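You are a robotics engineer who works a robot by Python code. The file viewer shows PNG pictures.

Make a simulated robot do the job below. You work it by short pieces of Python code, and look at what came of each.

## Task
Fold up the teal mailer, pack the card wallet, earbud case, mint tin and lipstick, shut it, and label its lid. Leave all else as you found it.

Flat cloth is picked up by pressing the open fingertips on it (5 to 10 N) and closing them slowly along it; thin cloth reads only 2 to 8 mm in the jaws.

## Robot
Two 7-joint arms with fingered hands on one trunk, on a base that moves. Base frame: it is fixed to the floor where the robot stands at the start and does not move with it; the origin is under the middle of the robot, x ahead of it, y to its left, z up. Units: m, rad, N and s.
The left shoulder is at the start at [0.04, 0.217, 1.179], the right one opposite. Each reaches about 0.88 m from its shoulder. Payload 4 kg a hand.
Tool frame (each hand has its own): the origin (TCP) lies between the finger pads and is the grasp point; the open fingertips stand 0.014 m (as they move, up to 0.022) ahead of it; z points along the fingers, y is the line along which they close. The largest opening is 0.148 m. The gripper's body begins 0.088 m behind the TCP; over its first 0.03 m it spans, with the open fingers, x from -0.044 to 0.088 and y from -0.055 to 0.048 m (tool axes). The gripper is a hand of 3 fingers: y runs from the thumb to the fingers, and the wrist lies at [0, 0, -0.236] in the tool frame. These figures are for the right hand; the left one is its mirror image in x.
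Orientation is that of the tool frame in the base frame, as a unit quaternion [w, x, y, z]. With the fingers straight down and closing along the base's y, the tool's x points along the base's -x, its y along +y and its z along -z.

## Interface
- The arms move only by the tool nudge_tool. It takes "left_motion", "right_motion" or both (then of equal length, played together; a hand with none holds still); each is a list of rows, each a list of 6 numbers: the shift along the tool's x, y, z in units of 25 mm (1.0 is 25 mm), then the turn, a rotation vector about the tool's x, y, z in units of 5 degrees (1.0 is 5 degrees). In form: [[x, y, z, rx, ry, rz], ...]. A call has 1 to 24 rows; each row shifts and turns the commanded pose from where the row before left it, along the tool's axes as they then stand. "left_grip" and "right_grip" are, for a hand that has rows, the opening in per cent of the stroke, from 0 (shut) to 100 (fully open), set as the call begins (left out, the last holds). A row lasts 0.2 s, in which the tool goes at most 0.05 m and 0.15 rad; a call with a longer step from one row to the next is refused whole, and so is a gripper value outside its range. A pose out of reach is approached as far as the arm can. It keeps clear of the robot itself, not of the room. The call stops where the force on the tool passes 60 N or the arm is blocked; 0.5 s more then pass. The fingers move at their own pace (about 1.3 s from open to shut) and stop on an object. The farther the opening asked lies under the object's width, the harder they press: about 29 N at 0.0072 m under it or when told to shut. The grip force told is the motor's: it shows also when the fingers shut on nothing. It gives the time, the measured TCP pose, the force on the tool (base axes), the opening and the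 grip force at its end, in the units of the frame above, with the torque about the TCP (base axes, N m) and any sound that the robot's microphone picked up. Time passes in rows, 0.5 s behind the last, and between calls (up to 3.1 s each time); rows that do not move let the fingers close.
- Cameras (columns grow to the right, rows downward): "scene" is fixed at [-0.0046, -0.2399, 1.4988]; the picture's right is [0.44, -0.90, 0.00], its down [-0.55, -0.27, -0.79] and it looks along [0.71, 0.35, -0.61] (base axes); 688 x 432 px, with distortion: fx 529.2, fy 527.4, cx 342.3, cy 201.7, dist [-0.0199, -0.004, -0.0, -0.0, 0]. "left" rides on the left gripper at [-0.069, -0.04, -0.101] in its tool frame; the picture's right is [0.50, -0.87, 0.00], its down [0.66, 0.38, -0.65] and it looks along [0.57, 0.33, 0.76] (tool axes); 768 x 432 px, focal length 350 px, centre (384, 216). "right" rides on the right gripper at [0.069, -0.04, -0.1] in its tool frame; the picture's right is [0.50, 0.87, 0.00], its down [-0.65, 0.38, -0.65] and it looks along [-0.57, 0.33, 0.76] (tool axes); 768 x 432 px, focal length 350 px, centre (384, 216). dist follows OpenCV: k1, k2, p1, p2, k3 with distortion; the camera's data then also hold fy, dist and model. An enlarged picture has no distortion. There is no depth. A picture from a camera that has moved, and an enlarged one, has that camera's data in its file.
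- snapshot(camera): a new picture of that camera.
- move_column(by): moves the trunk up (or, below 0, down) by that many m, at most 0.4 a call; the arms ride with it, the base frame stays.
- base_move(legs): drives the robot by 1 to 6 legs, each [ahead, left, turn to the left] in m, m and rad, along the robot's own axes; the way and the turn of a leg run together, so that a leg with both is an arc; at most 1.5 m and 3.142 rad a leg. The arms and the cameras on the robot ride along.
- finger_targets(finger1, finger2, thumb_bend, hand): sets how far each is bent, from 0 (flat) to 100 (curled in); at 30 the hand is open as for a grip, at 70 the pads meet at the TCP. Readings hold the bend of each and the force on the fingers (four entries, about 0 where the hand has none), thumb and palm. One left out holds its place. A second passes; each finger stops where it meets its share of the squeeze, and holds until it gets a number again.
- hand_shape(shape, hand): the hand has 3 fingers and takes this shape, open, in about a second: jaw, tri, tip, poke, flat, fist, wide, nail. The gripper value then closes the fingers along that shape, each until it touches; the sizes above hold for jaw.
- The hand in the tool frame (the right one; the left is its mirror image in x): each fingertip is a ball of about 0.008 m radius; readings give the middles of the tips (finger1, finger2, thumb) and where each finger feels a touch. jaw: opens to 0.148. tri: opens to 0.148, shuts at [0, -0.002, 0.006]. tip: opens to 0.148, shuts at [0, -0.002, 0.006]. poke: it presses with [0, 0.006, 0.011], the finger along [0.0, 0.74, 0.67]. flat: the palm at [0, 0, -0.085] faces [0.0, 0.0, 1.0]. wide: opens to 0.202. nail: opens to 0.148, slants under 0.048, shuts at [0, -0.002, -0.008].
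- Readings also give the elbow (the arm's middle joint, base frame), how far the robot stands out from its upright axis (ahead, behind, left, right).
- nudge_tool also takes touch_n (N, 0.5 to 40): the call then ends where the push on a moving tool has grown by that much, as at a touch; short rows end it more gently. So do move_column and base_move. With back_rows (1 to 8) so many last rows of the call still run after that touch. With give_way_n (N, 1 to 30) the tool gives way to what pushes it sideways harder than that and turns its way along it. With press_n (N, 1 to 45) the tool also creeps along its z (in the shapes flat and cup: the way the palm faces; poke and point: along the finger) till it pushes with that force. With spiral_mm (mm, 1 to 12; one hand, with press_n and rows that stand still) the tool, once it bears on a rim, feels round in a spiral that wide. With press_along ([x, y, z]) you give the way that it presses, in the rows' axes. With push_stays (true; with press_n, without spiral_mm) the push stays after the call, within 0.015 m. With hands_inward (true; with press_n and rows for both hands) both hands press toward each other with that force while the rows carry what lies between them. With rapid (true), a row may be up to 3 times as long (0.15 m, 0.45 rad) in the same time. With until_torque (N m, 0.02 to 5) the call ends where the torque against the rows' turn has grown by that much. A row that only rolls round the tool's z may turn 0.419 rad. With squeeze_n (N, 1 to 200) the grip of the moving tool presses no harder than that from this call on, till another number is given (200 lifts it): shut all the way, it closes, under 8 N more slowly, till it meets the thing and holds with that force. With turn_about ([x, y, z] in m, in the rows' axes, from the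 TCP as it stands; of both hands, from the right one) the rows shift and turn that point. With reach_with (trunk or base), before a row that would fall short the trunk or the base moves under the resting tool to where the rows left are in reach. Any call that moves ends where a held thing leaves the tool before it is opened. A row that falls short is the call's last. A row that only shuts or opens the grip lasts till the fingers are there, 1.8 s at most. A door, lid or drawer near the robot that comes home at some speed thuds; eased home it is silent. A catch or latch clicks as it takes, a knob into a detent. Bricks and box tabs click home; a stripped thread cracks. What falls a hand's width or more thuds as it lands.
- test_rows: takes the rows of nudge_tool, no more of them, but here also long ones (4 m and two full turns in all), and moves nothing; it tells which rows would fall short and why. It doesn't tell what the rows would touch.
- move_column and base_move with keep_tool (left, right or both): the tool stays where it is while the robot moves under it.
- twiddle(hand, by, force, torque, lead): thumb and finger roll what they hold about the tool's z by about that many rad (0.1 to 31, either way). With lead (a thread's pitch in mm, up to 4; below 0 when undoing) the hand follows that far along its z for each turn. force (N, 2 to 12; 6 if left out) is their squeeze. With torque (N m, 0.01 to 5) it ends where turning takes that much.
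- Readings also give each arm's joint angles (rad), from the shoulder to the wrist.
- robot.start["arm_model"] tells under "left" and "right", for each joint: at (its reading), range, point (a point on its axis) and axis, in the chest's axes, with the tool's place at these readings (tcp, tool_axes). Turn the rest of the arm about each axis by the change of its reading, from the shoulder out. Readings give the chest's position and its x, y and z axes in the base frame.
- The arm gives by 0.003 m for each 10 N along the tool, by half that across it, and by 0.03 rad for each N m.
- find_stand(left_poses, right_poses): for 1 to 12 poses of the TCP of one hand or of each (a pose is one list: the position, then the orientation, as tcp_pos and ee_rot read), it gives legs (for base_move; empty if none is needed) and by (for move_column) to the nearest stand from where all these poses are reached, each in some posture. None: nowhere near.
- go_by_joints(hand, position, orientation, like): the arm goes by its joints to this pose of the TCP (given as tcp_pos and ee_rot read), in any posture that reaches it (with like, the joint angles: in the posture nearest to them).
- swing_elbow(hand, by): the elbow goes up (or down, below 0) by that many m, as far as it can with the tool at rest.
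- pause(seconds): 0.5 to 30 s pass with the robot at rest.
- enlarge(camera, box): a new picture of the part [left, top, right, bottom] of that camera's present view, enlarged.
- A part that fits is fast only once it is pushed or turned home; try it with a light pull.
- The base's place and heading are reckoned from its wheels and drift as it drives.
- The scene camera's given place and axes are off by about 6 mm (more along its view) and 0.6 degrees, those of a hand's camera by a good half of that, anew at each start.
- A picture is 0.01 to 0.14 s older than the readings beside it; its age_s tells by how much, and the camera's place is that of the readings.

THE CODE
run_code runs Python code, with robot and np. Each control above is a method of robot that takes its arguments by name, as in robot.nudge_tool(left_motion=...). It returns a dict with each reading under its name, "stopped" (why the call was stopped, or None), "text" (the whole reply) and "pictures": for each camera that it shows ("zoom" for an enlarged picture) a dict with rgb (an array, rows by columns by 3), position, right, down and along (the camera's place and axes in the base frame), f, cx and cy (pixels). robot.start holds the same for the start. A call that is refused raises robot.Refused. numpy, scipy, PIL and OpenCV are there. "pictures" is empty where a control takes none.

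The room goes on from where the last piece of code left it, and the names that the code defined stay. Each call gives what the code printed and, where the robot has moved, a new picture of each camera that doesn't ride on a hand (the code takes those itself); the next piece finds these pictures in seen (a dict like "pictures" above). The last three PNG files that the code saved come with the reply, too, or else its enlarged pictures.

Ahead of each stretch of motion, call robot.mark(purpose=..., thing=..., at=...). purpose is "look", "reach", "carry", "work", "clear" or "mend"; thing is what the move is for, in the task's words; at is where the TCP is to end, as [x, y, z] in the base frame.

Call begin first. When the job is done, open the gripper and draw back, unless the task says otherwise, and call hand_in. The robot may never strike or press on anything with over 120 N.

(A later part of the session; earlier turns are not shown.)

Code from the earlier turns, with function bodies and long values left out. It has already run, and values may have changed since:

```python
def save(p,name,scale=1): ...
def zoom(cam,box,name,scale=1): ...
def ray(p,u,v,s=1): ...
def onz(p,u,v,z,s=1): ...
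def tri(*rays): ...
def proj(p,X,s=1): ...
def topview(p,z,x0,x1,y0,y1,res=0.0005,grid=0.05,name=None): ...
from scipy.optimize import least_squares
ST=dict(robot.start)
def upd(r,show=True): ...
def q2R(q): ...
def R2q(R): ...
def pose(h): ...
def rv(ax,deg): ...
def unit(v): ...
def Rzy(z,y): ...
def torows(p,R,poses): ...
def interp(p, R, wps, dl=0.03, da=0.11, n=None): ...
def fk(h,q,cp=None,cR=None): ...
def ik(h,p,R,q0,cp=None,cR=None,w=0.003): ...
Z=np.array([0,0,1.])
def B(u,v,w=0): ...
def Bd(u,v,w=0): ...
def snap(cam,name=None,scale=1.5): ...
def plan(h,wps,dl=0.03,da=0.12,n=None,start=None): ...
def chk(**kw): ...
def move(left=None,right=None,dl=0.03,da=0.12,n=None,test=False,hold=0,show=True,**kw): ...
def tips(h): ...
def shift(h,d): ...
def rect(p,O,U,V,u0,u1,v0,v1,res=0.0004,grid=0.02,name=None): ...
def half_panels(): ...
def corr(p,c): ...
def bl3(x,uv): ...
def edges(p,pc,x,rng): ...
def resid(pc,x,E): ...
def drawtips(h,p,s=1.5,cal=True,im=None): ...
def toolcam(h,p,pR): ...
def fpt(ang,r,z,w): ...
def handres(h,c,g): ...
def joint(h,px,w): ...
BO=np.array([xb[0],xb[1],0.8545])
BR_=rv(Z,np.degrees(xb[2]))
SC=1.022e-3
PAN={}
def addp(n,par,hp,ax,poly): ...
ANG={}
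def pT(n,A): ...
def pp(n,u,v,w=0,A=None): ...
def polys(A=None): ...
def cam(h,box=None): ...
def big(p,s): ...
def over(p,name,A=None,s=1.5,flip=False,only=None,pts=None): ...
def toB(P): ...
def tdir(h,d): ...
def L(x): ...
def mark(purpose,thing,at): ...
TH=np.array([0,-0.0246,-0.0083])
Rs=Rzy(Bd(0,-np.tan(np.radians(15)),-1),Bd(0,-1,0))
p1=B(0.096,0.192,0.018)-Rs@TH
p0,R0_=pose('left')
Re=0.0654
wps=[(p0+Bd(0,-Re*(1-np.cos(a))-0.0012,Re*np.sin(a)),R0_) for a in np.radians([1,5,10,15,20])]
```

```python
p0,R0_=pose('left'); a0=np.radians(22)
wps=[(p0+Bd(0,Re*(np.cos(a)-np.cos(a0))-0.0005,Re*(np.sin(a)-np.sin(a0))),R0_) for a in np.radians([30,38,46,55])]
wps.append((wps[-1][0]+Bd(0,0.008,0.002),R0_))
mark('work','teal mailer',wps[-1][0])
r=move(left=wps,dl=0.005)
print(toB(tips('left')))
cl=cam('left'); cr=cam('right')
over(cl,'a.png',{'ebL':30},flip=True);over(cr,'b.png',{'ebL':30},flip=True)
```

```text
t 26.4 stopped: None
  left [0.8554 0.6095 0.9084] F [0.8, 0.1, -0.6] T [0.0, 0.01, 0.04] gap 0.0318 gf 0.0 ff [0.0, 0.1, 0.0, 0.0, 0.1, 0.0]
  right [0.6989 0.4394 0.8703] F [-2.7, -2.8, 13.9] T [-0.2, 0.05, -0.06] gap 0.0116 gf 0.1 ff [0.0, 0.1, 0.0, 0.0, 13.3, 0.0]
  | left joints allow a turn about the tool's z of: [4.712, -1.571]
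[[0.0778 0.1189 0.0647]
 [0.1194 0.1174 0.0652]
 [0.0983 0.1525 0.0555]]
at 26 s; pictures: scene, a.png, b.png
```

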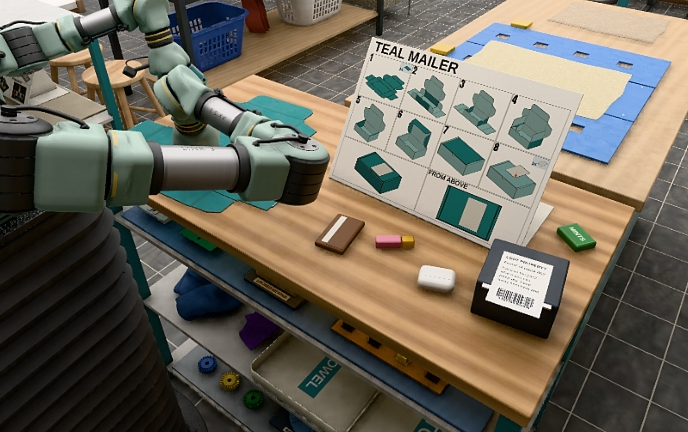

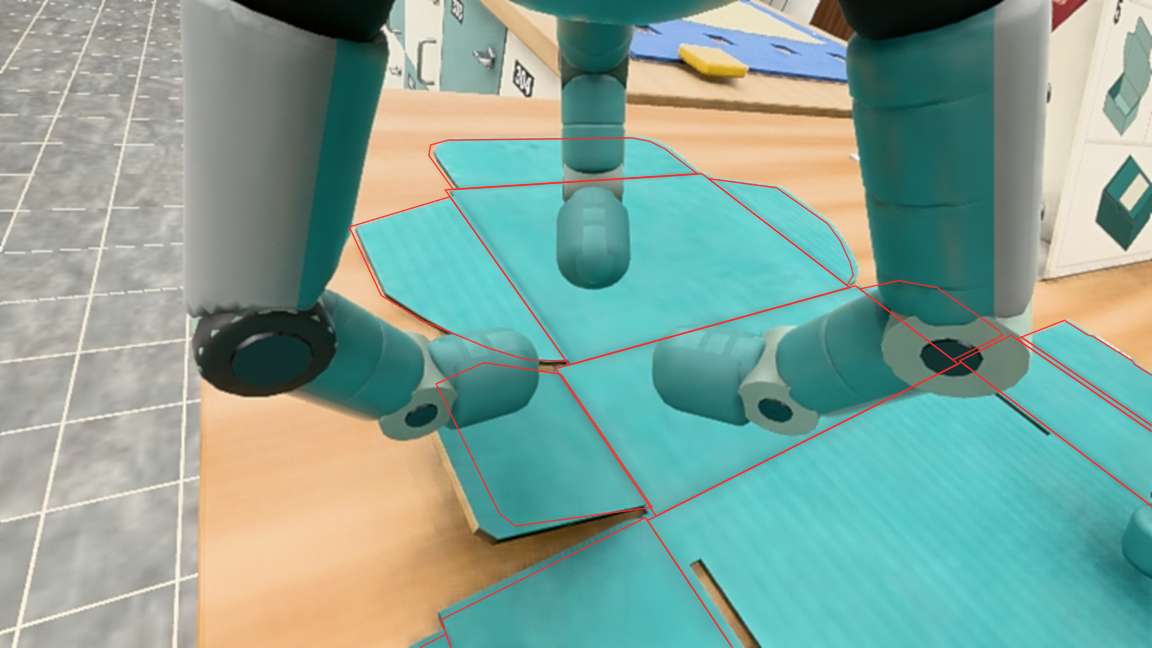

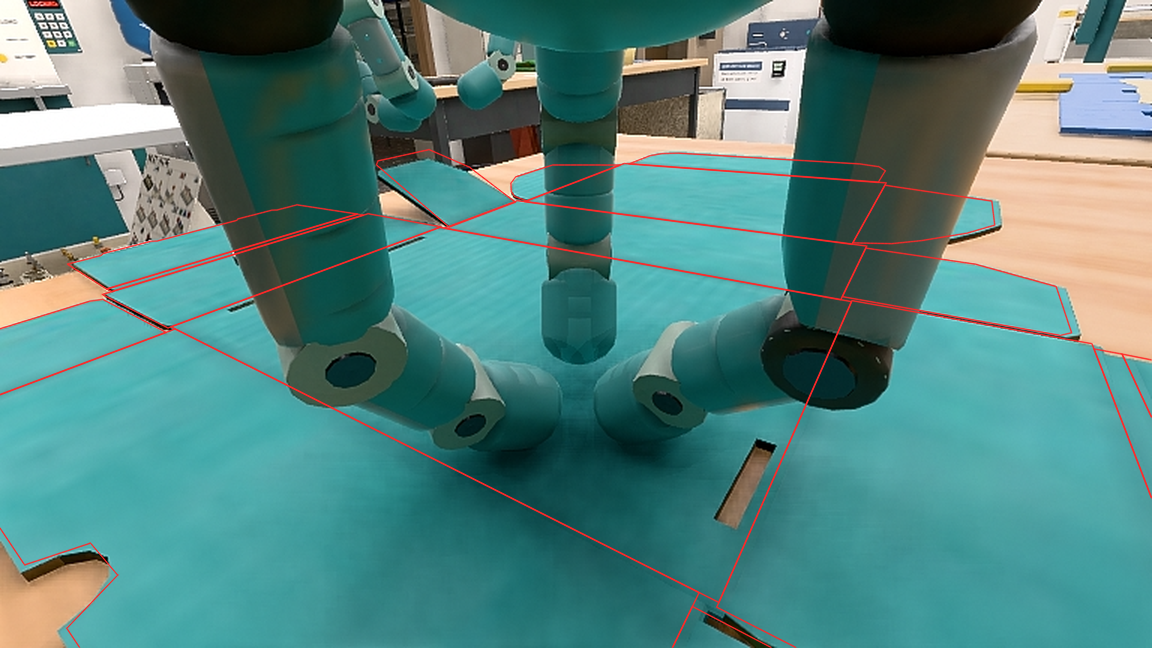

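```python
def fitang(n,p,vert,px,s=1.5,flip=True,w=0,a0=30):
    px=np.array(px,float)
    if flip: px=np.array([p['rgb'].shape[1]*s-1,p['rgb'].shape[0]*s-1])-px
    pan,(u,v)=vert
    f=lambda x:proj(p,pp(pan,u*SC,v*SC,w,{n:x[0]}),s)[0]-px
    r=least_squares(f,[a0]); return round(float(r.x[0]),1),r.fun.round(1)
print(fitang('ebL',cl,('ebL',(70.5,162)),(497,539)),fitang('ebL',cl,('ebL',(74,165)),(481,529)))
ANG['ebL']=24
def finger_pts(shape,r):
    if shape=='nail': tip=np.array([r,-0.0083]); D=tip+[0.0195,-0.011]
    else:
        a=np.radians(np.interp(r,[0.014,0.082],[-33,13])); tip=np.array([r,0.006]); D=tip-0.026*np.array([np.sin(a),np.cos(a)])
    Bs=np.array([0.033,-0.1]); d=np.linalg.norm(D-Bs); l1,l2=0.0578,0.0333
    x=min(l1,(d*d+l1*l1-l2*l2)/(2*d)); e=(D-Bs)/d; M=Bs+x*e+np.sqrt(max(0,l1*l1-x*x))*np.array([e[1],-e[0]])
    return tip,D,M,Bs
def spheres(h,shape,gap):
    S=[]; m=1 if h=='right' else -1; gaps=gap if hasattr(gap,'__len__') else [gap]*3
    for nm,ang,g in zip(('f1','f2','th'),(30,150,-90),gaps):
        tip,D,M,Bs=finger_pts(shape,g/2+0.0085)
        for lab,a,b,r0,r1,n in(('tip',tip,D,0.008,0.009,4),('mid',D,M,0.009,0.011,5),('prox',M,Bs,0.011,0.011,7)):
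            for t in np.linspace(0,1,n,endpoint=False):
                q=a+(b-a)*t; S.append((nm+'.'+lab+('0' if t==0 else ''),fpt(ang,q[0],q[1],0)*[m,1,1],r0+(r1-r0)*t))
    for z,R_ in((-0.1,0.033),(-0.12,0.033),(-0.14,0.03),(-0.16,0.024)):
        for a in range(0,360,30): S.append(('body',fpt(a,R_,z,0),0.014))
    S.append(('palm',np.array([0,0,-0.11]),0.025))
    for z in(-0.19,-0.23,-0.26): S.append(('wrist',np.array([0,0,z]),0.048))
    S.append(('cam',np.array([0.075*m,-0.043,-0.108]),0.02)); S.append(('cam',np.array([0.052*m,-0.03,-0.118]),0.012))
    return [s[0] for s in S],np.array([s[1] for s in S]),np.array([s[2] for s in S])
def pdist(n,A,X):
    R,t=pT(n,A); Y=(X-t)@R; P=PAN[n][3][:,:2]; z=Y[:,2]+0.0015; Q=Y[:,:2]
    d2=np.full(len(X),9.); ins=np.zeros(len(X),bool)
    for a,b in zip(P,np.roll(P,-1,0)):
        e=b-a; tt=np.clip((Q-a)@e/(e@e),0,1); d2=np.minimum(d2,np.linalg.norm(Q-a-tt[:,None]*e,axis=1))
        ins^=((a[1]>Q[:,1])!=(b[1]>Q[:,1]))&(Q[:,0]<a[0]+(Q[:,1]-a[1])*e[0]/(e[1] if abs(e[1])>1e-9 else 1e-9))
    d2[ins]=0
    return np.sqrt(d2**2+np.maximum(abs(z)-0.0015,0)**2)
TFL=np.array([0.640,0.738]); Tu=unit([0.98,-0.195]); Tv=np.array([-Tu[1],Tu[0]]); TZ_=0.8515
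def clear(h,p,R,shape,gap,A=None,lim=0.008):
    A={**ANG,**(A or {})}; nm,C,r=spheres(h,shape,gap); X=C@R.T+p; out=[]
    for n in PAN:
        d=pdist(n,A,X)-r; i=np.argmin(d)
        if d[i]<lim: out.append('%s/%s %.0f'%(n,nm[i],d[i]*1000))
    a=np.maximum(-(X[:,:2]-TFL)@Tu,0); b=np.maximum((X[:,:2]-TFL)@Tv,0)
    d=np.sqrt(a*a+b*b+np.maximum(X[:,2]-TZ_,0)**2)-r; i=np.argmin(d)
    if d[i]<lim: out.append('table/%s %.0f'%(nm[i],d[i]*1000))
    return out
PIN=np.array([0,-0.003,-0.0083])
def earpose(al,e,psi,s=0.040,a=0.042):
    A={'back':al,'ebL':e}; R,t=pT('ebL',{**ANG,**A})
    P=R@np.array([0.069+s,0.1032+a,-0.0015])+t; ps=np.radians(psi)
    Rt=Rzy(-(R[:,1]*np.cos(ps)+R[:,0]*np.sin(ps)),R[:,2]); return P-Rt@PIN,Rt
seq=[(0,50,0),(15,48,8),(30,44,17),(45,38,26),(60,30,35),(75,18,43),(88,3,50),(105,0,50),(122,0,50)]
RH=Rzy(Bd(0.52,0.28,-0.81),Bd(0,1,0)); PH=B(-0.028,-0.02,0.017)
q=np.array(ST['left_joint angles'])
print(clear('left',*earpose(0,50,0),'nail',0.032,{'ebL':40}))
for al,e,psi in seq:
    p,R=earpose(al,e,psi); q,er=ik('left',p,R,q)
    print(al,e,psi,toB(p),q.round(2),round(er,4),clear('left',p,R,'nail',0.008,{'back':al,'ebL':e}),'| R',clear('right',PH,RH,'jaw',0.011,{'back':al,'ebL':e},0.03))
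print(ik('right',PH,RH,np.array(ST['right_joint angles'])))
```

```text
(24.4, array([-3.1, -2.7])) (24.2, array([-2. , -1.7]))
['ebL/th.tip0 4', 'table/th.mid0 7']
0 50 0 [0.109  0.1226 0.0262] [ 1.04  0.41 -0.75  1.03 -2.21  1.83  1.37] 0.0 ['ebL/f1.tip0 -0'] | R ['floor/f1.tip0 -1', 'front/f1.mid0 13', 'table/f1.tip0 2']
15 48 8 [0.0995 0.1236 0.0347] [ 0.98  0.47 -0.71  1.19 -2.19  1.77  1.31] 0.0 ['ebL/f2.tip0 -0'] | R ['floor/f1.tip0 -1', 'front/f1.mid0 13', 'table/f1.tip0 2']
30 44 17 [0.0886 0.1256 0.0396] [ 0.94  0.51 -0.69  1.28 -2.15  1.73  1.17] 0.0 ['ebL/f1.tip0 -0'] | R ['floor/f1.tip0 -1', 'front/f1.mid0 13', 'table/f1.tip0 2']
45 38 26 [0.078  0.1286 0.0409] [ 0.91  0.54 -0.68  1.34 -2.1   1.7   0.97] 0.0 ['ebL/f2.tip0 -0'] | R ['floor/f1.tip0 -1', 'front/f1.mid0 13', 'table/f1.tip0 2']
60 30 35 [0.0691 0.1322 0.0391] [ 0.91  0.57 -0.71  1.36 -2.06  1.68  0.72] 0.0 ['ebL/f1.tip0 -0'] | R ['floor/f1.tip0 -1', 'front/f1.mid0 13', 'table/f1.tip0 2']
75 18 43 [0.0644 0.1364 0.0353] [ 0.93  0.59 -0.77  1.35 -2.03  1.68  0.4 ] 0.0 ['ebL/f2.tip0 -0'] | R ['floor/f1.tip0 -1', 'front/f1.mid0 13', 'table/f1.tip0 2']
88 3 50 [0.0652 0.1397 0.0323] [ 1.    0.59 -0.86  1.32 -2.03  1.7   0.06] 0.0 ['ebL/f1.tip0 -0'] | R ['floor/f1.tip0 -1', 'front/f1.mid0 13', 'table/f1.tip0 2']
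105 0 50 [0.0574 0.1399 0.0302] [ 0.85  0.67 -0.77  1.58 -2.1   1.49  0.06] 0.0 ['ebL/f2.tip0 -0'] | R ['floor/f1.tip0 -1', 'front/f1.mid0 13', 'table/f1.tip0 2']
122 0 50 [0.0486 0.1399 0.0255] [ 0.66  0.72 -0.67  1.8  -2.22  1.23  0.09] 0.0 ['ebL/f1.tip0 -0', 'oL/f1.mid0 5', 'sL/f1.mid0 5', 'iL/f1.prox0 5'] | R ['floor/f1.tip0 -1', 'front/f1.mid0 13', 'lid/f2.prox0 20', 'tuck/wrist 25', 'table/f1.tip0 2']
(array([ 1.4506,  0.4738, -1.8327,  2.1512, -2.8323,  1.4188,  2.972 ]), np.float64(0.009842190388131902))
at 26 s; pictures: none, as the robot has not moved
```

```python
def lean(u,v,ydir): # hand axis: wrist displaced by (u,v) per unit height
    return Rzy(-Bd(u,v,1),Bd(*ydir))
q0=np.array(ST['right_joint angles'])
for (lu,lv) in [(-0.64,-0.35),(-0.55,-0.55),(-0.45,-0.45),(-0.5,-0.2),(-0.45,-0.7)]:
    for yd in [(0,1,0),(-0.5,0.87,0),(-0.87,0.5,0)]:
        R=lean(lu,lv,yd); nm,C,r=spheres('right','jaw',0.011); X=C@R.T
        p=B(-0.03,-0.025,-(X[:,2]-r).min()); q,er=ik('right',p,R,q0)
        print(lu,lv,yd,q.round(2),round(er,4),[c for c in clear('right',p,R,'jaw',0.011,{'back':124,'lid':4},0.025) if 'tip' not in c],'camh',round(X[-2,2]+toB(p)[2],3))
```

```text
-0.64 -0.35 (0, 1, 0) [ 1.45  0.49 -1.83  2.17 -2.83  1.41  2.97] 0.0098 ['front/f1.mid0 13', 'lid/body 12', 'tuck/wrist 4', 'dR/body 23'] camh 0.054
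-0.64 -0.35 (-0.5, 0.87, 0) [ 1.68  0.39 -2.14  2.18 -2.83  1.22  2.9 ] 0.0048 ['front/f1.mid0 11', 'lid/body 10', 'tuck/wrist 3', 'dR/body 23'] camh 0.064
-0.64 -0.35 (-0.87, 0.5, 0) [ 1.69  0.38 -2.14  2.19 -2.83  1.22  2.47] 0.0045 ['front/f1.mid 11', 'lid/body 10', 'tuck/wrist 2', 'dR/body 22'] camh 0.08
-0.55 -0.55 (0, 1, 0) [ 1.06  0.61 -1.38  2.17 -2.83  1.44  2.6 ] 0.0001 ['lid/body 5', 'tuck/wrist -3', 'dR/body 9'] camh 0.051
-0.55 -0.55 (-0.5, 0.87, 0) [ 1.11  0.61 -1.43  2.17 -2.82  1.4   2.19] 0.0 ['front/f1.mid0 11', 'lid/body 5', 'tuck/wrist -4', 'dR/body 7'] camh 0.054
-0.55 -0.55 (-0.87, 0.5, 0) [ 1.22  0.62 -1.56  2.17 -2.79  1.32  1.89] 0.0 ['front/f1.mid 11', 'lid/body 4', 'tuck/wrist -5', 'dR/body 6'] camh 0.067
-0.45 -0.45 (0, 1, 0) [ 1.06  0.55 -1.31  2.12 -2.79  1.59  2.51] 0.0 ['lid/body -5', 'tuck/wrist -20', 'dR/body 1'] camh 0.063
-0.45 -0.45 (-0.5, 0.87, 0) [ 1.16  0.57 -1.44  2.12 -2.74  1.49  2.15] 0.0 ['lid/body -5', 'tuck/wrist -20', 'dR/body 1'] camh 0.065
-0.45 -0.45 (-0.87, 0.5, 0) [ 1.26  0.58 -1.56  2.13 -2.69  1.39  1.81] 0.0001 ['front/f1.mid0 13', 'lid/body -6', 'tuck/wrist -21', 'dR/body 1'] camh 0.077
-0.5 -0.2 (0, 1, 0) [ 1.36  0.44 -1.67  2.12 -2.83  1.68  2.79] 0.0001 ['lid/body -1', 'tuck/wrist -16', 'dR/body 23'] camh 0.072
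-0.5 -0.2 (-0.5, 0.87, 0) [ 1.36  0.44 -1.67  2.12 -2.83  1.69  2.32] 0.0001 ['lid/body -1', 'tuck/wrist -17', 'dR/body 23'] camh 0.082
-0.5 -0.2 (-0.87, 0.5, 0) [ 1.39  0.43 -1.71  2.12 -2.81  1.65  1.88] 0.0 ['front/f1.mid0 14', 'lid/body -2', 'tuck/wrist -17', 'dR/body 23'] camh 0.097
-0.45 -0.7 (0, 1, 0) [ 0.94  0.63 -1.19  2.11 -2.64  1.35  2.43] 0.0 ['lid/body -3', 'tuck/wrist -2', 'dR/body -3', 'oR/th.prox0 25'] camh 0.051
-0.45 -0.7 (-0.5, 0.87, 0) [ 1.05  0.66 -1.35  2.11 -2.6   1.23  2.06] 0.0001 ['front/f1.mid0 12', 'lid/body -1', 'tuck/wrist -2', 'dR/body -2'] camh 0.046
-0.45 -0.7 (-0.87, 0.5, 0) [ 1.16  0.67 -1.48  2.11 -2.57  1.14  1.75] 0.0001 ['front/f1.mid 11', 'lid/body -3', 'tuck/wrist -2', 'dR/body -3'] camh 0.057
at 26 s; pictures: none, as the robot has not moved
```

```python
RH=lean(-0.55,-0.5,(-0.3,0.95,0)); nm,C,r_=spheres('right','jaw',0.011); X=C@RH.T
hH=-(X[:,2]-r_).min(); PH=B(-0.03,-0.025,hH+0.002)
pr,Rr=pose('right')
wr=[(pr+[0,0,0.008],Rr),(PH+[0,0,0.008],RH),(PH,RH)]
def thp(u,v,w,ln): 
    R=Rzy(Bd(0,-np.tan(np.radians(ln)),-1),Bd(0,-1,0)); return B(u,v,w)-R@TH,R
wl=[thp(0.102,0.172,0.045,24),thp(0.106,0.179,0.026,31),thp(0.109,0.174,0.0135,36),thp(0.109,0.157,0.0135,39),earpose(0,50,0)]
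for p,R in wl[:4]: print(clear('left',p,R,'nail',0.032))
move(left=wl,right=wr,dl=0.008,da=0.06,test=True)
```

```text
[]
['ebL/th.tip0 8']
['ebL/th.tip0 7', 'table/th.mid0 5']
['ebL/th.tip0 -1', 'table/th.mid0 4']
rows 10
TEST: every row is in reach
left fingertips at the last pose, as now bent (base frame): [[0.843, 0.602, 0.897], [0.885, 0.598, 0.897], [0.867, 0.628, 0.874]]
right fingertips at the last pose, as now bent (base frame): [[0.702, 0.48, 0.859], [0.722, 0.484, 0.873], [0.719, 0.463, 0.862]]
at 26 s; pictures: scene
```

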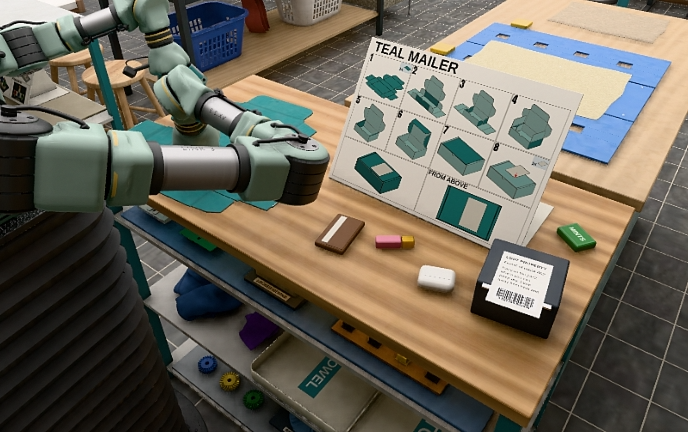

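```python
wr=[(pr+[0,0,0.012],Rr),(PH+[0,0,0.011],RH),(PH+[0,0,0.004],RH)]
mark('reach','teal mailer',wl[-1][0])
r=move(left=wl,right=wr,n=14,show=False)
r=upd(robot.nudge_tool(right_motion=[[0]*6]*4,press_n=20,press_along=tdir('right',-Z),push_stays=True))
print(toB(tips('left')),toB(tips('right')),r['right_joint angles'])
cl=cam('left'); cr=cam('right')
over(cl,'a.png',{'ebL':35},flip=True);over(cr,'b.png',{'ebL':35},flip=True)
```

```text
t 31.9 stopped: None
  left [0.864  0.603  0.8841] F [0.6, -0.6, -0.2] T [-0.02, -0.01, 0.04] gap 0.0322 gf 0.1 ff [0.0, 0.0, 0.0, 0.0, 0.5, 0.0]
  right [0.7134 0.4719 0.8687] F [-1.6, -3.3, 18.2] T [-0.16, -0.04, -0.1] gap 0.0113 gf 0.0 ff [4.4, 0.0, 0.0, 0.0, 15.1, 0.1]
  | right joints allow a turn about the tool's z of: [0.524, -6.283]
[[0.087  0.1188 0.0429]
 [0.1286 0.1174 0.0441]
 [0.1071 0.1463 0.0197]] [[-0.0358 -0.0185  0.0062]
 [-0.019  -0.0131  0.0176]
 [-0.0203 -0.0335  0.0075]] [1.065, 0.59, -1.386, 2.182, -2.887, 1.506, 2.32]
at 32 s; pictures: scene, a.png, b.png
```

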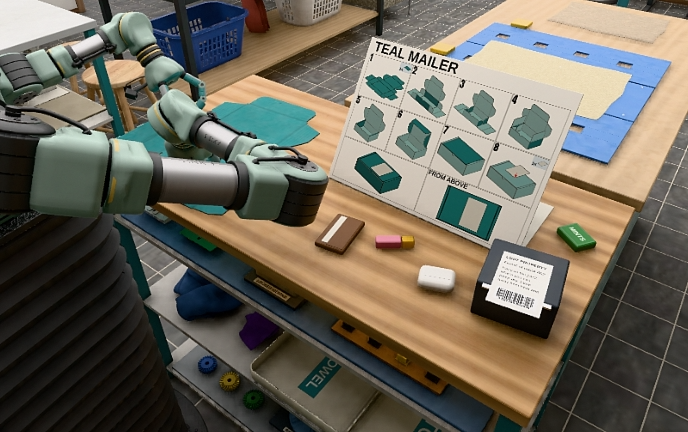

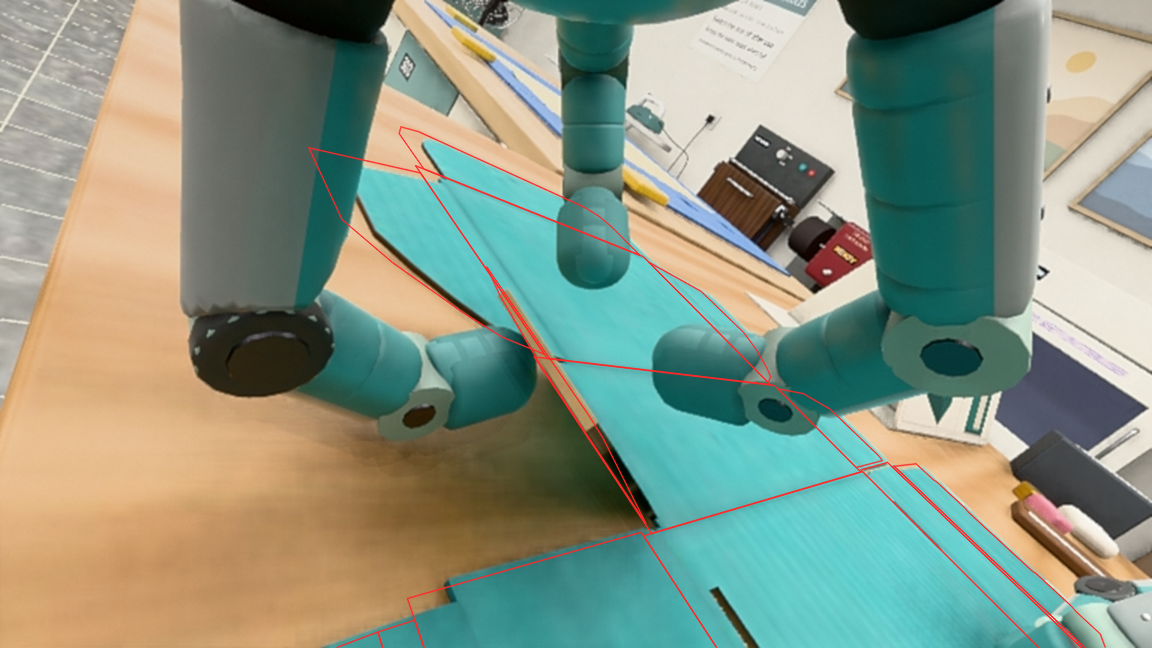

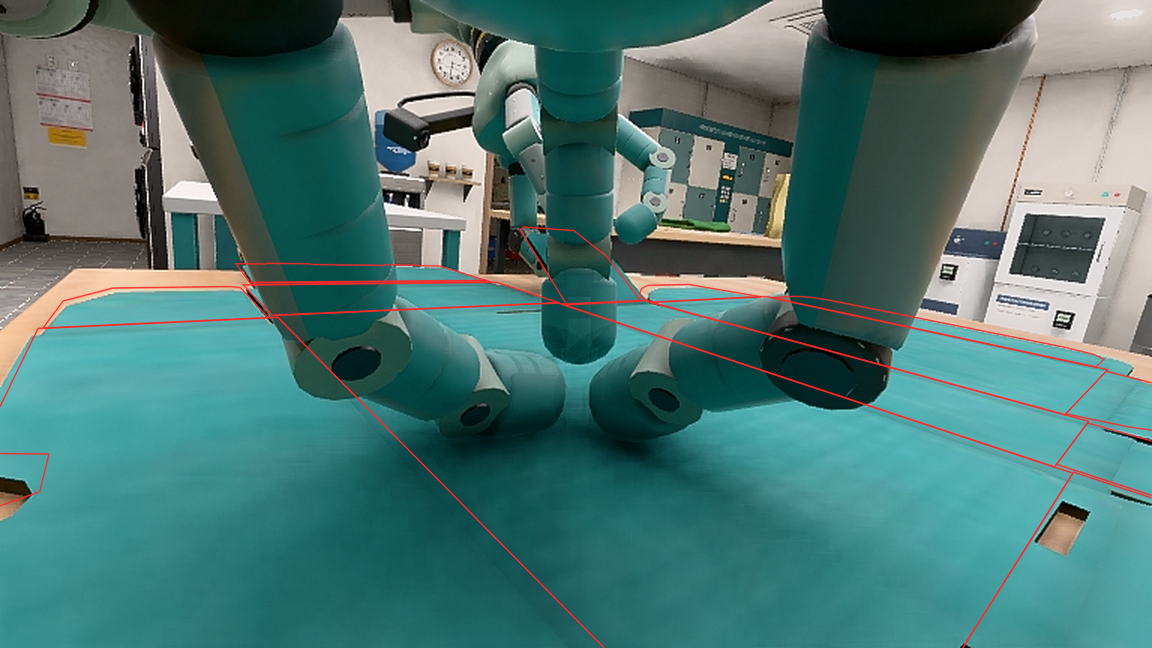

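```python
def unflip(p,px,s=1.5): return np.array([p['rgb'].shape[1]*s-1,p['rgb'].shape[0]*s-1])-np.array(px,float)
def fit(obs,angs=(),posefit=True,s=1.5,flip=True,apply=True):
    # obs: (pic,panel,(u,v[,w]) mm,pixel)
    global BO,BR_
    B0,R0=BO.copy(),BR_.copy()
    def f(x):
        global BO,BR_
        BO=B0+[x[0],x[1],0]; BR_=rv(Z,x[2])@R0; A=dict(zip(angs,x[3:])); out=[]
        for o in obs:
            p,n,uv,px=o[:4]; sc=o[4] if len(o)>4 else s
            w=uv[2]/1000 if len(uv)>2 else 0
            out+=list(proj(p,pp(n,uv[0]*SC,uv[1]*SC,w,A),sc)[0]-(unflip(p,px,sc) if flip else px))
        k=0.3 if posefit else 1e3
        return np.r_[out,x[0]*100*k,x[1]*100*k,x[2]*0.3*k]
    r=least_squares(f,np.r_[0,0,0,[ANG.get(a,0) for a in angs]],x_scale=[0.01,0.01,1]+[5]*len(angs)); f(r.x)
    print('shift',(r.x[:2]*1000).round(1),'yaw',r.x[2].round(2),dict(zip(angs,r.x[3:].round(1))),'res',r.fun[:-3].round(0),'BO',BO,'hd',round(np.degrees(np.arctan2(BR_[1,0],BR_[0,0])),2))
    if apply: ANG.update({a:float(v) for a,v in zip(angs,r.x[3:])})
    else: BO,BR_=B0,R0
def refit(ps,rngs=(8,4,3),skip=()):
    # edge fit of the flat outline
    global BO,BR_
    x=np.array([BO[0],BO[1],np.arctan2(BR_[1,0],BR_[0,0]),1.022])
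    for rng in rngs:
        Es=[edges(p,p,x,rng) for p in ps]
        s=least_squares(lambda z:np.concatenate([resid(p,np.r_[z,1.022],E) for p,E in zip(ps,Es)]),x[:3],loss='cauchy',x_scale=0.01); x[:3]=s.x
    print([len(E) for E in Es],x,np.degrees(x[2]),np.median(abs(s.fun))); BO=np.array([x[0],x[1],0.8545]); BR_=rv(Z,np.degrees(x[2]))
fit([(cl,'floor',(49.5,101),(710,590)),(cl,'floor',(49.5,97.5),(719,588)),(cl,'oL',(68.5,169),(449,579)),(cl,'dL',(189,149),(374,227)),(cl,'lid',(264,95),(437,178)),
     (cr,'floor',(49.5,-97.5),(1062,502)),(cr,'floor',(49.5,-101),(1089,507)),(cr,'floor',(21.5,-101),(1070,555)),(cr,'floor',(21.5,-97.5),(1036,545))])
over(cl,'a.png',{'ebL':38},flip=True)
print(toB(tips('left')),toB(tips('right')), toB(pose('left')[0]),toB(earpose(0,50,0)[0]))
```

```text
shift [-2.9 -7.5] yaw -1.17 {} res [-4. -2. -1. -1. -3.  2. -1. -0. -2.  3. -5.  2.  0. -1.  7.  4. -3.  4.] BO [0.741  0.4861 0.8545] hd -7.4
[[0.0865 0.1283 0.0429]
 [0.1281 0.1279 0.0441]
 [0.106  0.1563 0.0197]] [[-0.0335 -0.0114  0.0062]
 [-0.0168 -0.0057  0.0176]
 [-0.0177 -0.0261  0.0075]] [0.1069 0.1318 0.0296] [0.109  0.1226 0.0262]
at 32 s; pictures: a.png
```

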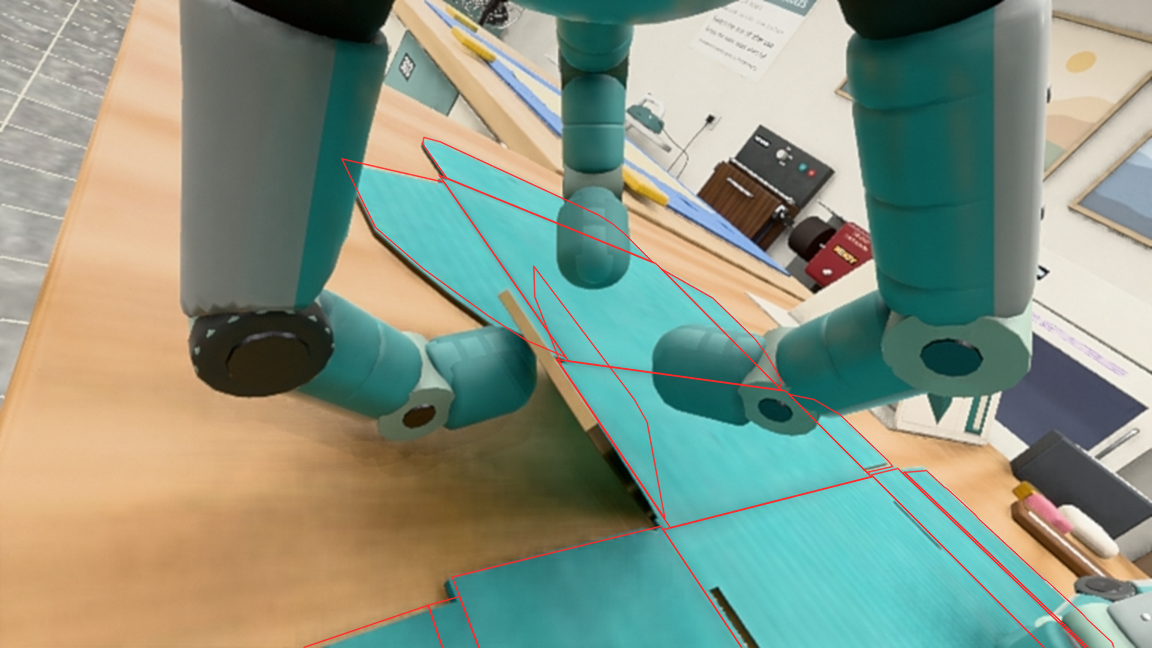

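```python
pe,Re_=earpose(0,46,0)
mark('reach','teal mailer',pe)
r=move(left=[(pe,Re_)],n=3,hold=4,left_grip=0,squeeze_n=14)
print(toB(tips('left')),r['left_fingertips'])
cl=cam('left')
over(cl,'a.png',{'ebL':46},flip=True)
```

```text
t 34.1 stopped: None
  left [0.8645 0.5972 0.8796] F [0.1, -2.3, 1.0] T [-0.13, 0.01, 0.0] gap 0.0052 gf 13.8 ff [0.0, 0.1, 0.0, 0.0, 9.0, 0.0]
  right [0.7123 0.4714 0.8704] F [-2.0, -0.8, 20.7] T [-0.05, -0.02, -0.06] gap 0.0115 gf 0.0 ff [9.4, 0.0, 0.0, 0.0, 12.0, 0.0]
  | left joints allow a turn about the tool's z of: [4.363, -1.92]
[[0.1038 0.1311 0.0315]
 [0.1145 0.1315 0.0321]
 [0.1087 0.1439 0.0217]] [[-0.0044, 0.0008, -0.0081], [0.0063, 0.0009, -0.0088], [0.0006, -0.0152, -0.0099]]
at 34 s; pictures: scene, a.png
```

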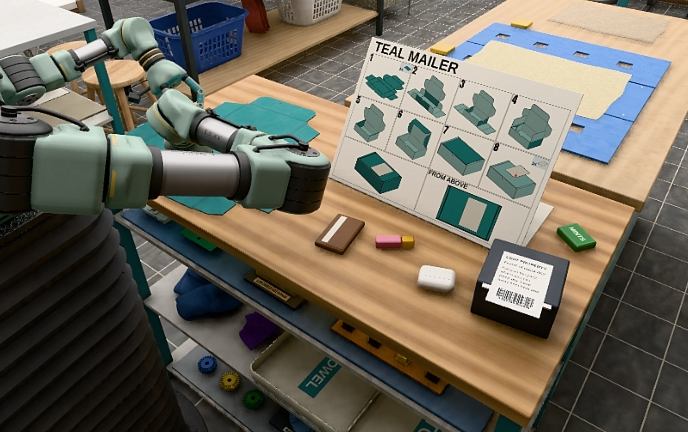

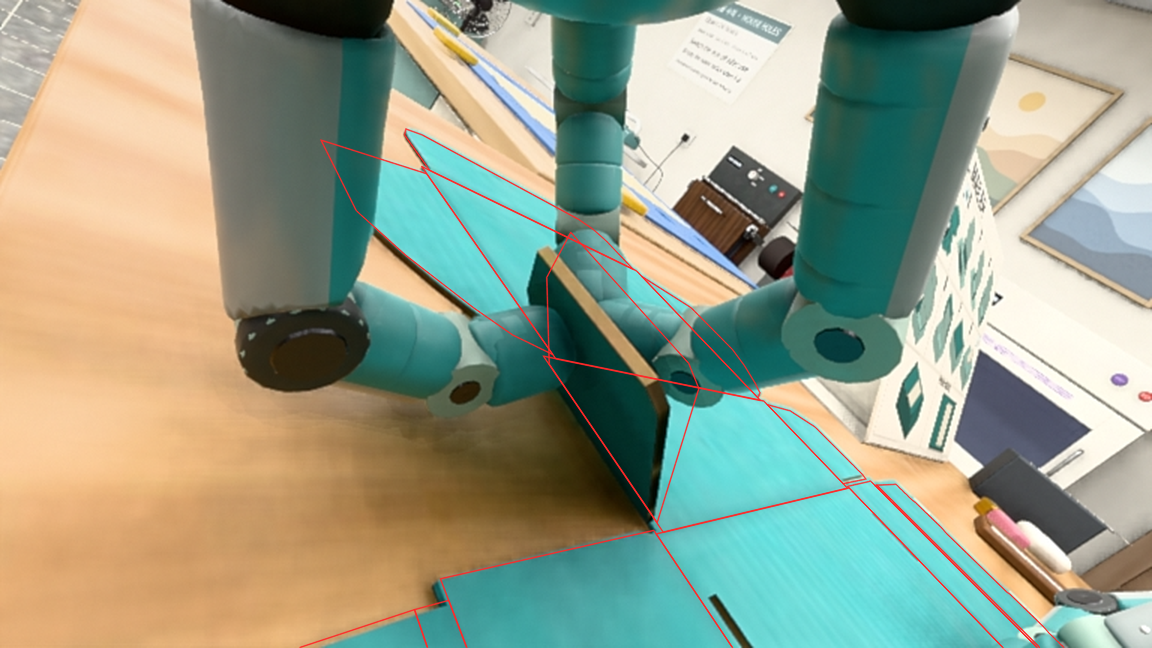

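```python
PIN=np.array([0.0005,-0.007,-0.009])
p,R=pose('left'); b=toB(p+R@PIN); s0=b[0]-0.069; a0=np.hypot(b[1]-0.1032,b[2]+0.0015); e0=np.degrees(np.arctan2(b[2]+0.0015,b[1]-0.1032)); print(b,s0,a0,e0)
seq=[(3,e0+1,2),(15,e0+1,8),(30,e0,17),(45,36,26)]
wl=[earpose(al,e,psi,s0,a0) for al,e,psi in seq]
mark('work','teal mailer',wl[-1][0])
r=move(left=wl,dl=0.004,da=0.06,hold=3)
print(r['left_fingertips'])
cl=cam('left');cr=cam('right')
A={'back':45,'ebL':36}
over(cl,'a.png',A,flip=True);over(cr,'b.png',A,flip=True)
```

```text
[0.1086 0.1374 0.0268] 0.03964500404132039 0.04434513266739149 39.57732723594723
t 37.8 stopped: None
  left [0.8355 0.6052 0.8963] F [7.1, 1.7, -0.2] T [0.06, -0.01, 0.12] gap 0.0016 gf 13.7 ff [0.3, 0.1, 0.0, 0.0, 15.7, 0.0]
  right [0.7118 0.4727 0.8723] F [-4.3, -3.6, 20.7] T [0.02, 0.11, 0.04] gap 0.0114 gf 0.0 ff [17.7, 0.1, 0.0, 0.0, 3.0, 0.0]
  | left joints allow a turn about the tool's z of: [4.014, -2.443]
[[-0.0037, 0.0029, -0.0072], [0.007, -0.0001, -0.0068], [0.0003, -0.0147, -0.0092]]
at 38 s; pictures: scene, a.png, b.png
```

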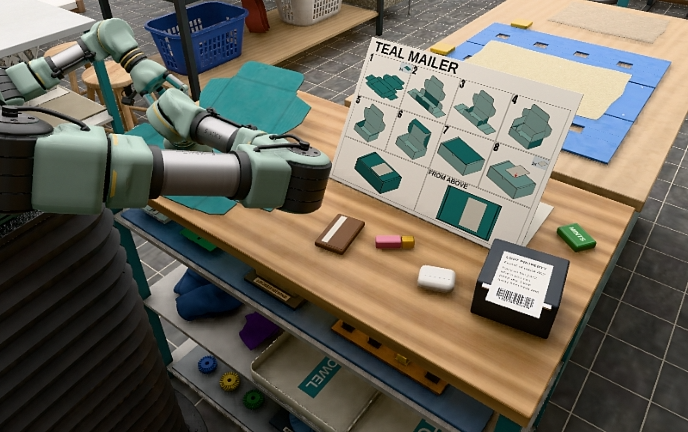

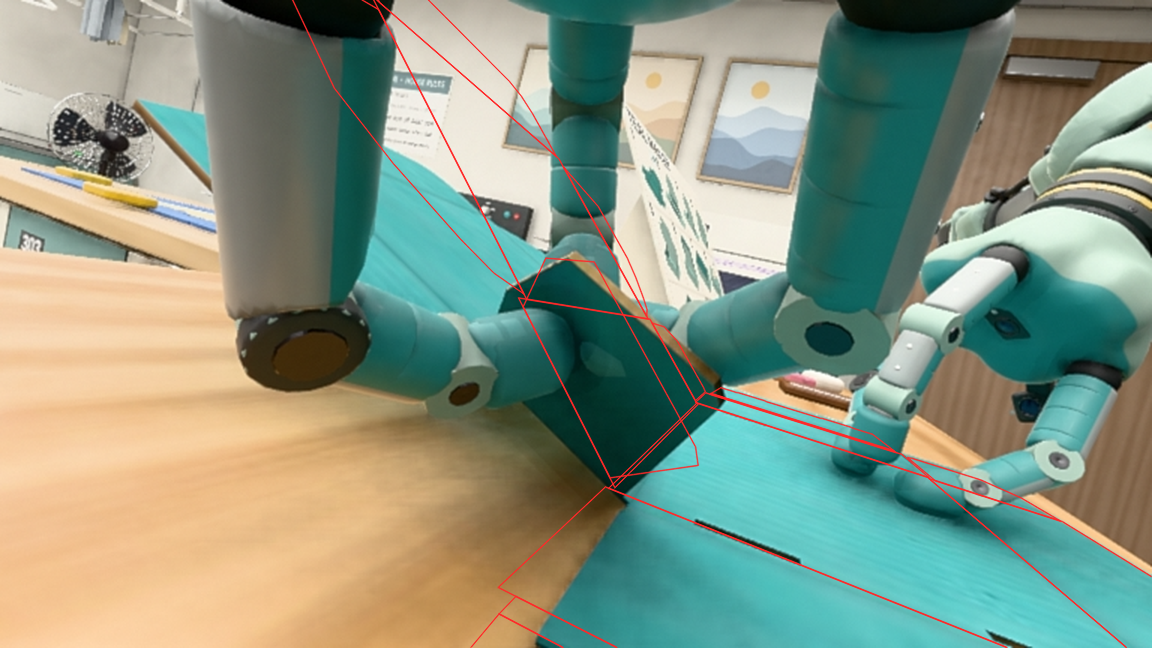

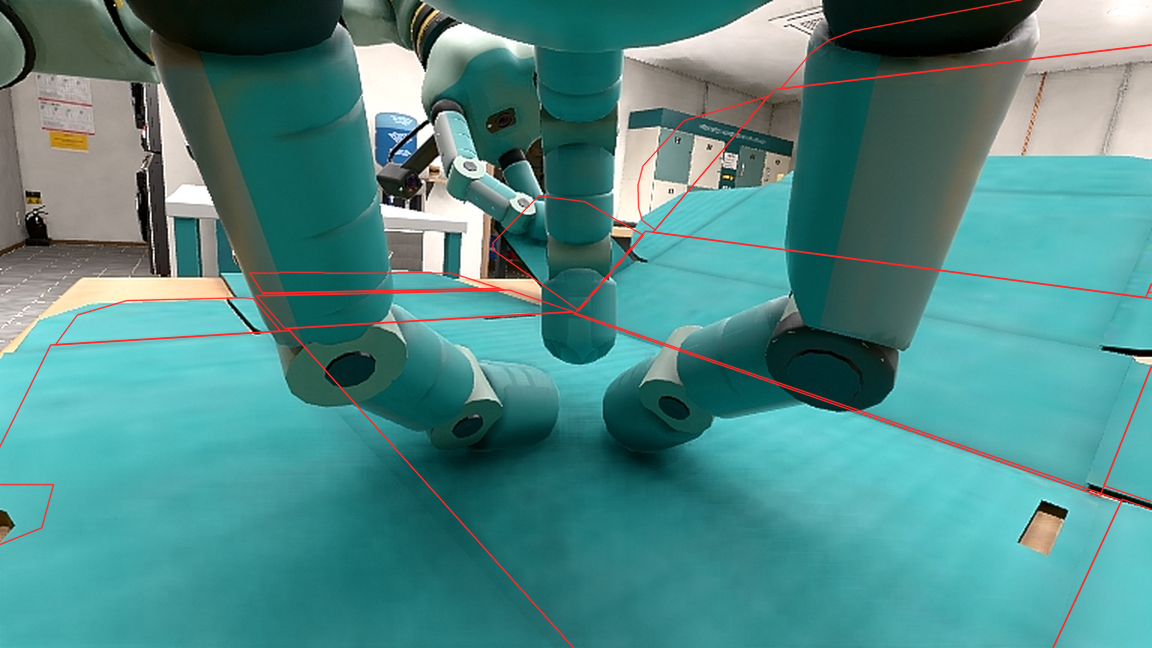

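```python
ANG.update(back=28,ebL=45,lid=-2)
fit([(cl,'floor',(49.5,99.3),(696,522)),(cl,'floor',(21.5,99.3),(799,561)),(cl,'floor',(-21.5,99.3),(989,634)),(cl,'ebL',(114,165,-1.5),(575,254)),(cl,'ebL',(74,165,-1.5),(720,381)),(cl,'dL',(238,149),(139,101)),
 (cr,'floor',(49.5,-97.5),(1043,501)),(cr,'floor',(49.5,-101),(1068,505)),(cr,'floor',(21.5,-101),(1050,555)),(cr,'floor',(21.5,-97.5),(1019,543)),(cr,'iL',(-62,236.5),(220,273)),(cr,'oL',(-68.5,169),(229,299)),(cr,'back',(133,-95),(1102,349)),(cr,'back',(133,95),(645,261))],angs=('back','ebL','lid'))
over(cl,'a.png',flip=True);over(cr,'b.png',flip=True)
p,R=pose('left'); Rr_,t_=pT('ebL',ANG); print((p+R@PIN-t_)@Rr_-[0.069,0.1032,-0.0015], Rr_.T@R, toB(tips('right')))
```

```text
shift [-4.1  2. ] yaw 1.93 {'back': np.float64(26.2), 'ebL': np.float64(46.5), 'lid': np.float64(-2.1)} res [-1.  2. -5. -0. -8. -2.  5.  7. -1. -0.  5.  3. -5. -0. -0. -4.  3.  2. -4. -0. -4.  0. -2.  3. -4.  5. -4.  1.] BO [0.7369 0.488  0.8545] hd -5.47
[ 0.04    0.0456 -0.0025] [[ 0.9248 -0.2823 -0.2551]
 [-0.2168  0.16   -0.963 ]
 [ 0.3127  0.9459  0.0868]] [[-0.0337 -0.011   0.0082]
 [-0.0144 -0.006   0.0212]
 [-0.014  -0.0287  0.0092]]
at 38 s; pictures: a.png, b.png
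```

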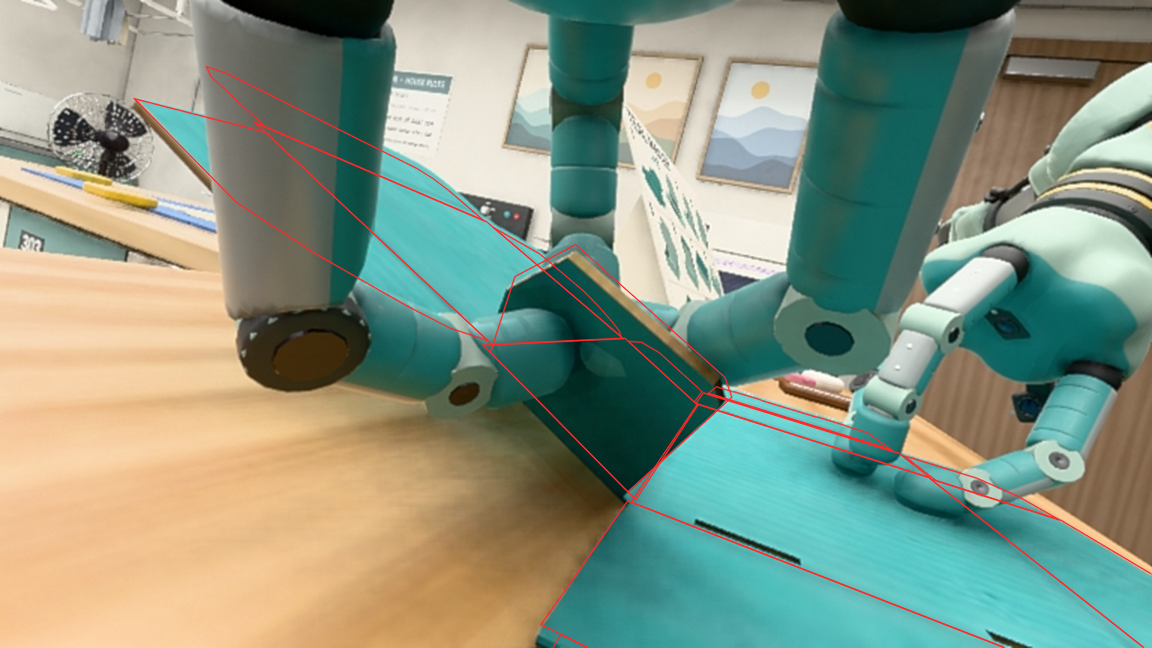

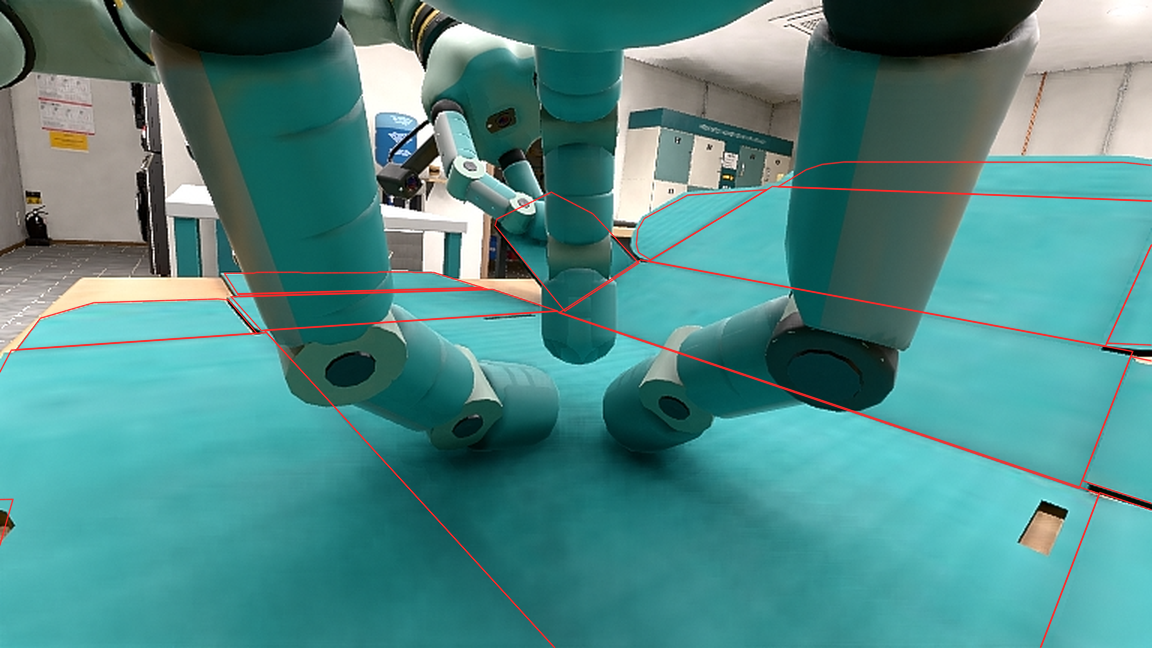

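```python
r=upd(robot.nudge_tool(right_motion=[[0]*6]*2,press_n=32,press_along=tdir('right',-Z),push_stays=True),False)
s0,a0=0.040,0.0456
wl=[earpose(al,e,psi,s0,a0) for al,e,psi in [(36,44,20),(47,42,24),(60,40,28)]]
mark('work','teal mailer',wl[-1][0])
r=move(left=wl,dl=0.003,da=0.05,hold=3)
print(r['left_fingertips'])
cl=cam('left');cr=cam('right')
A={'back':55,'ebL':42}
over(cl,'a.png',A,flip=True);over(cr,'b.png',A,flip=True)
```

```text
t 42.4 stopped: None
  left [0.8083 0.608  0.8992] F [5.6, -1.5, 2.0] T [-0.01, -0.02, 0.0] gap 0.0012 gf 14.3 ff [0.0, 0.0, 0.1, 0.1, 12.0, 0.0]
  right [0.7099 0.4729 0.8707] F [-6.7, -1.5, 32.4] T [0.08, 0.22, 0.03] gap 0.0121 gf 0.0 ff [27.3, 0.1, 0.1, 0.0, 4.6, 0.0]
  | left joints allow a turn about the tool's z of: [4.363, -2.269]
[[-0.0039, 0.0015, -0.0066], [0.0057, 0.0, -0.0067], [0.0005, -0.0152, -0.0094]]
at 42 s; pictures: scene, a.png, b.png
```

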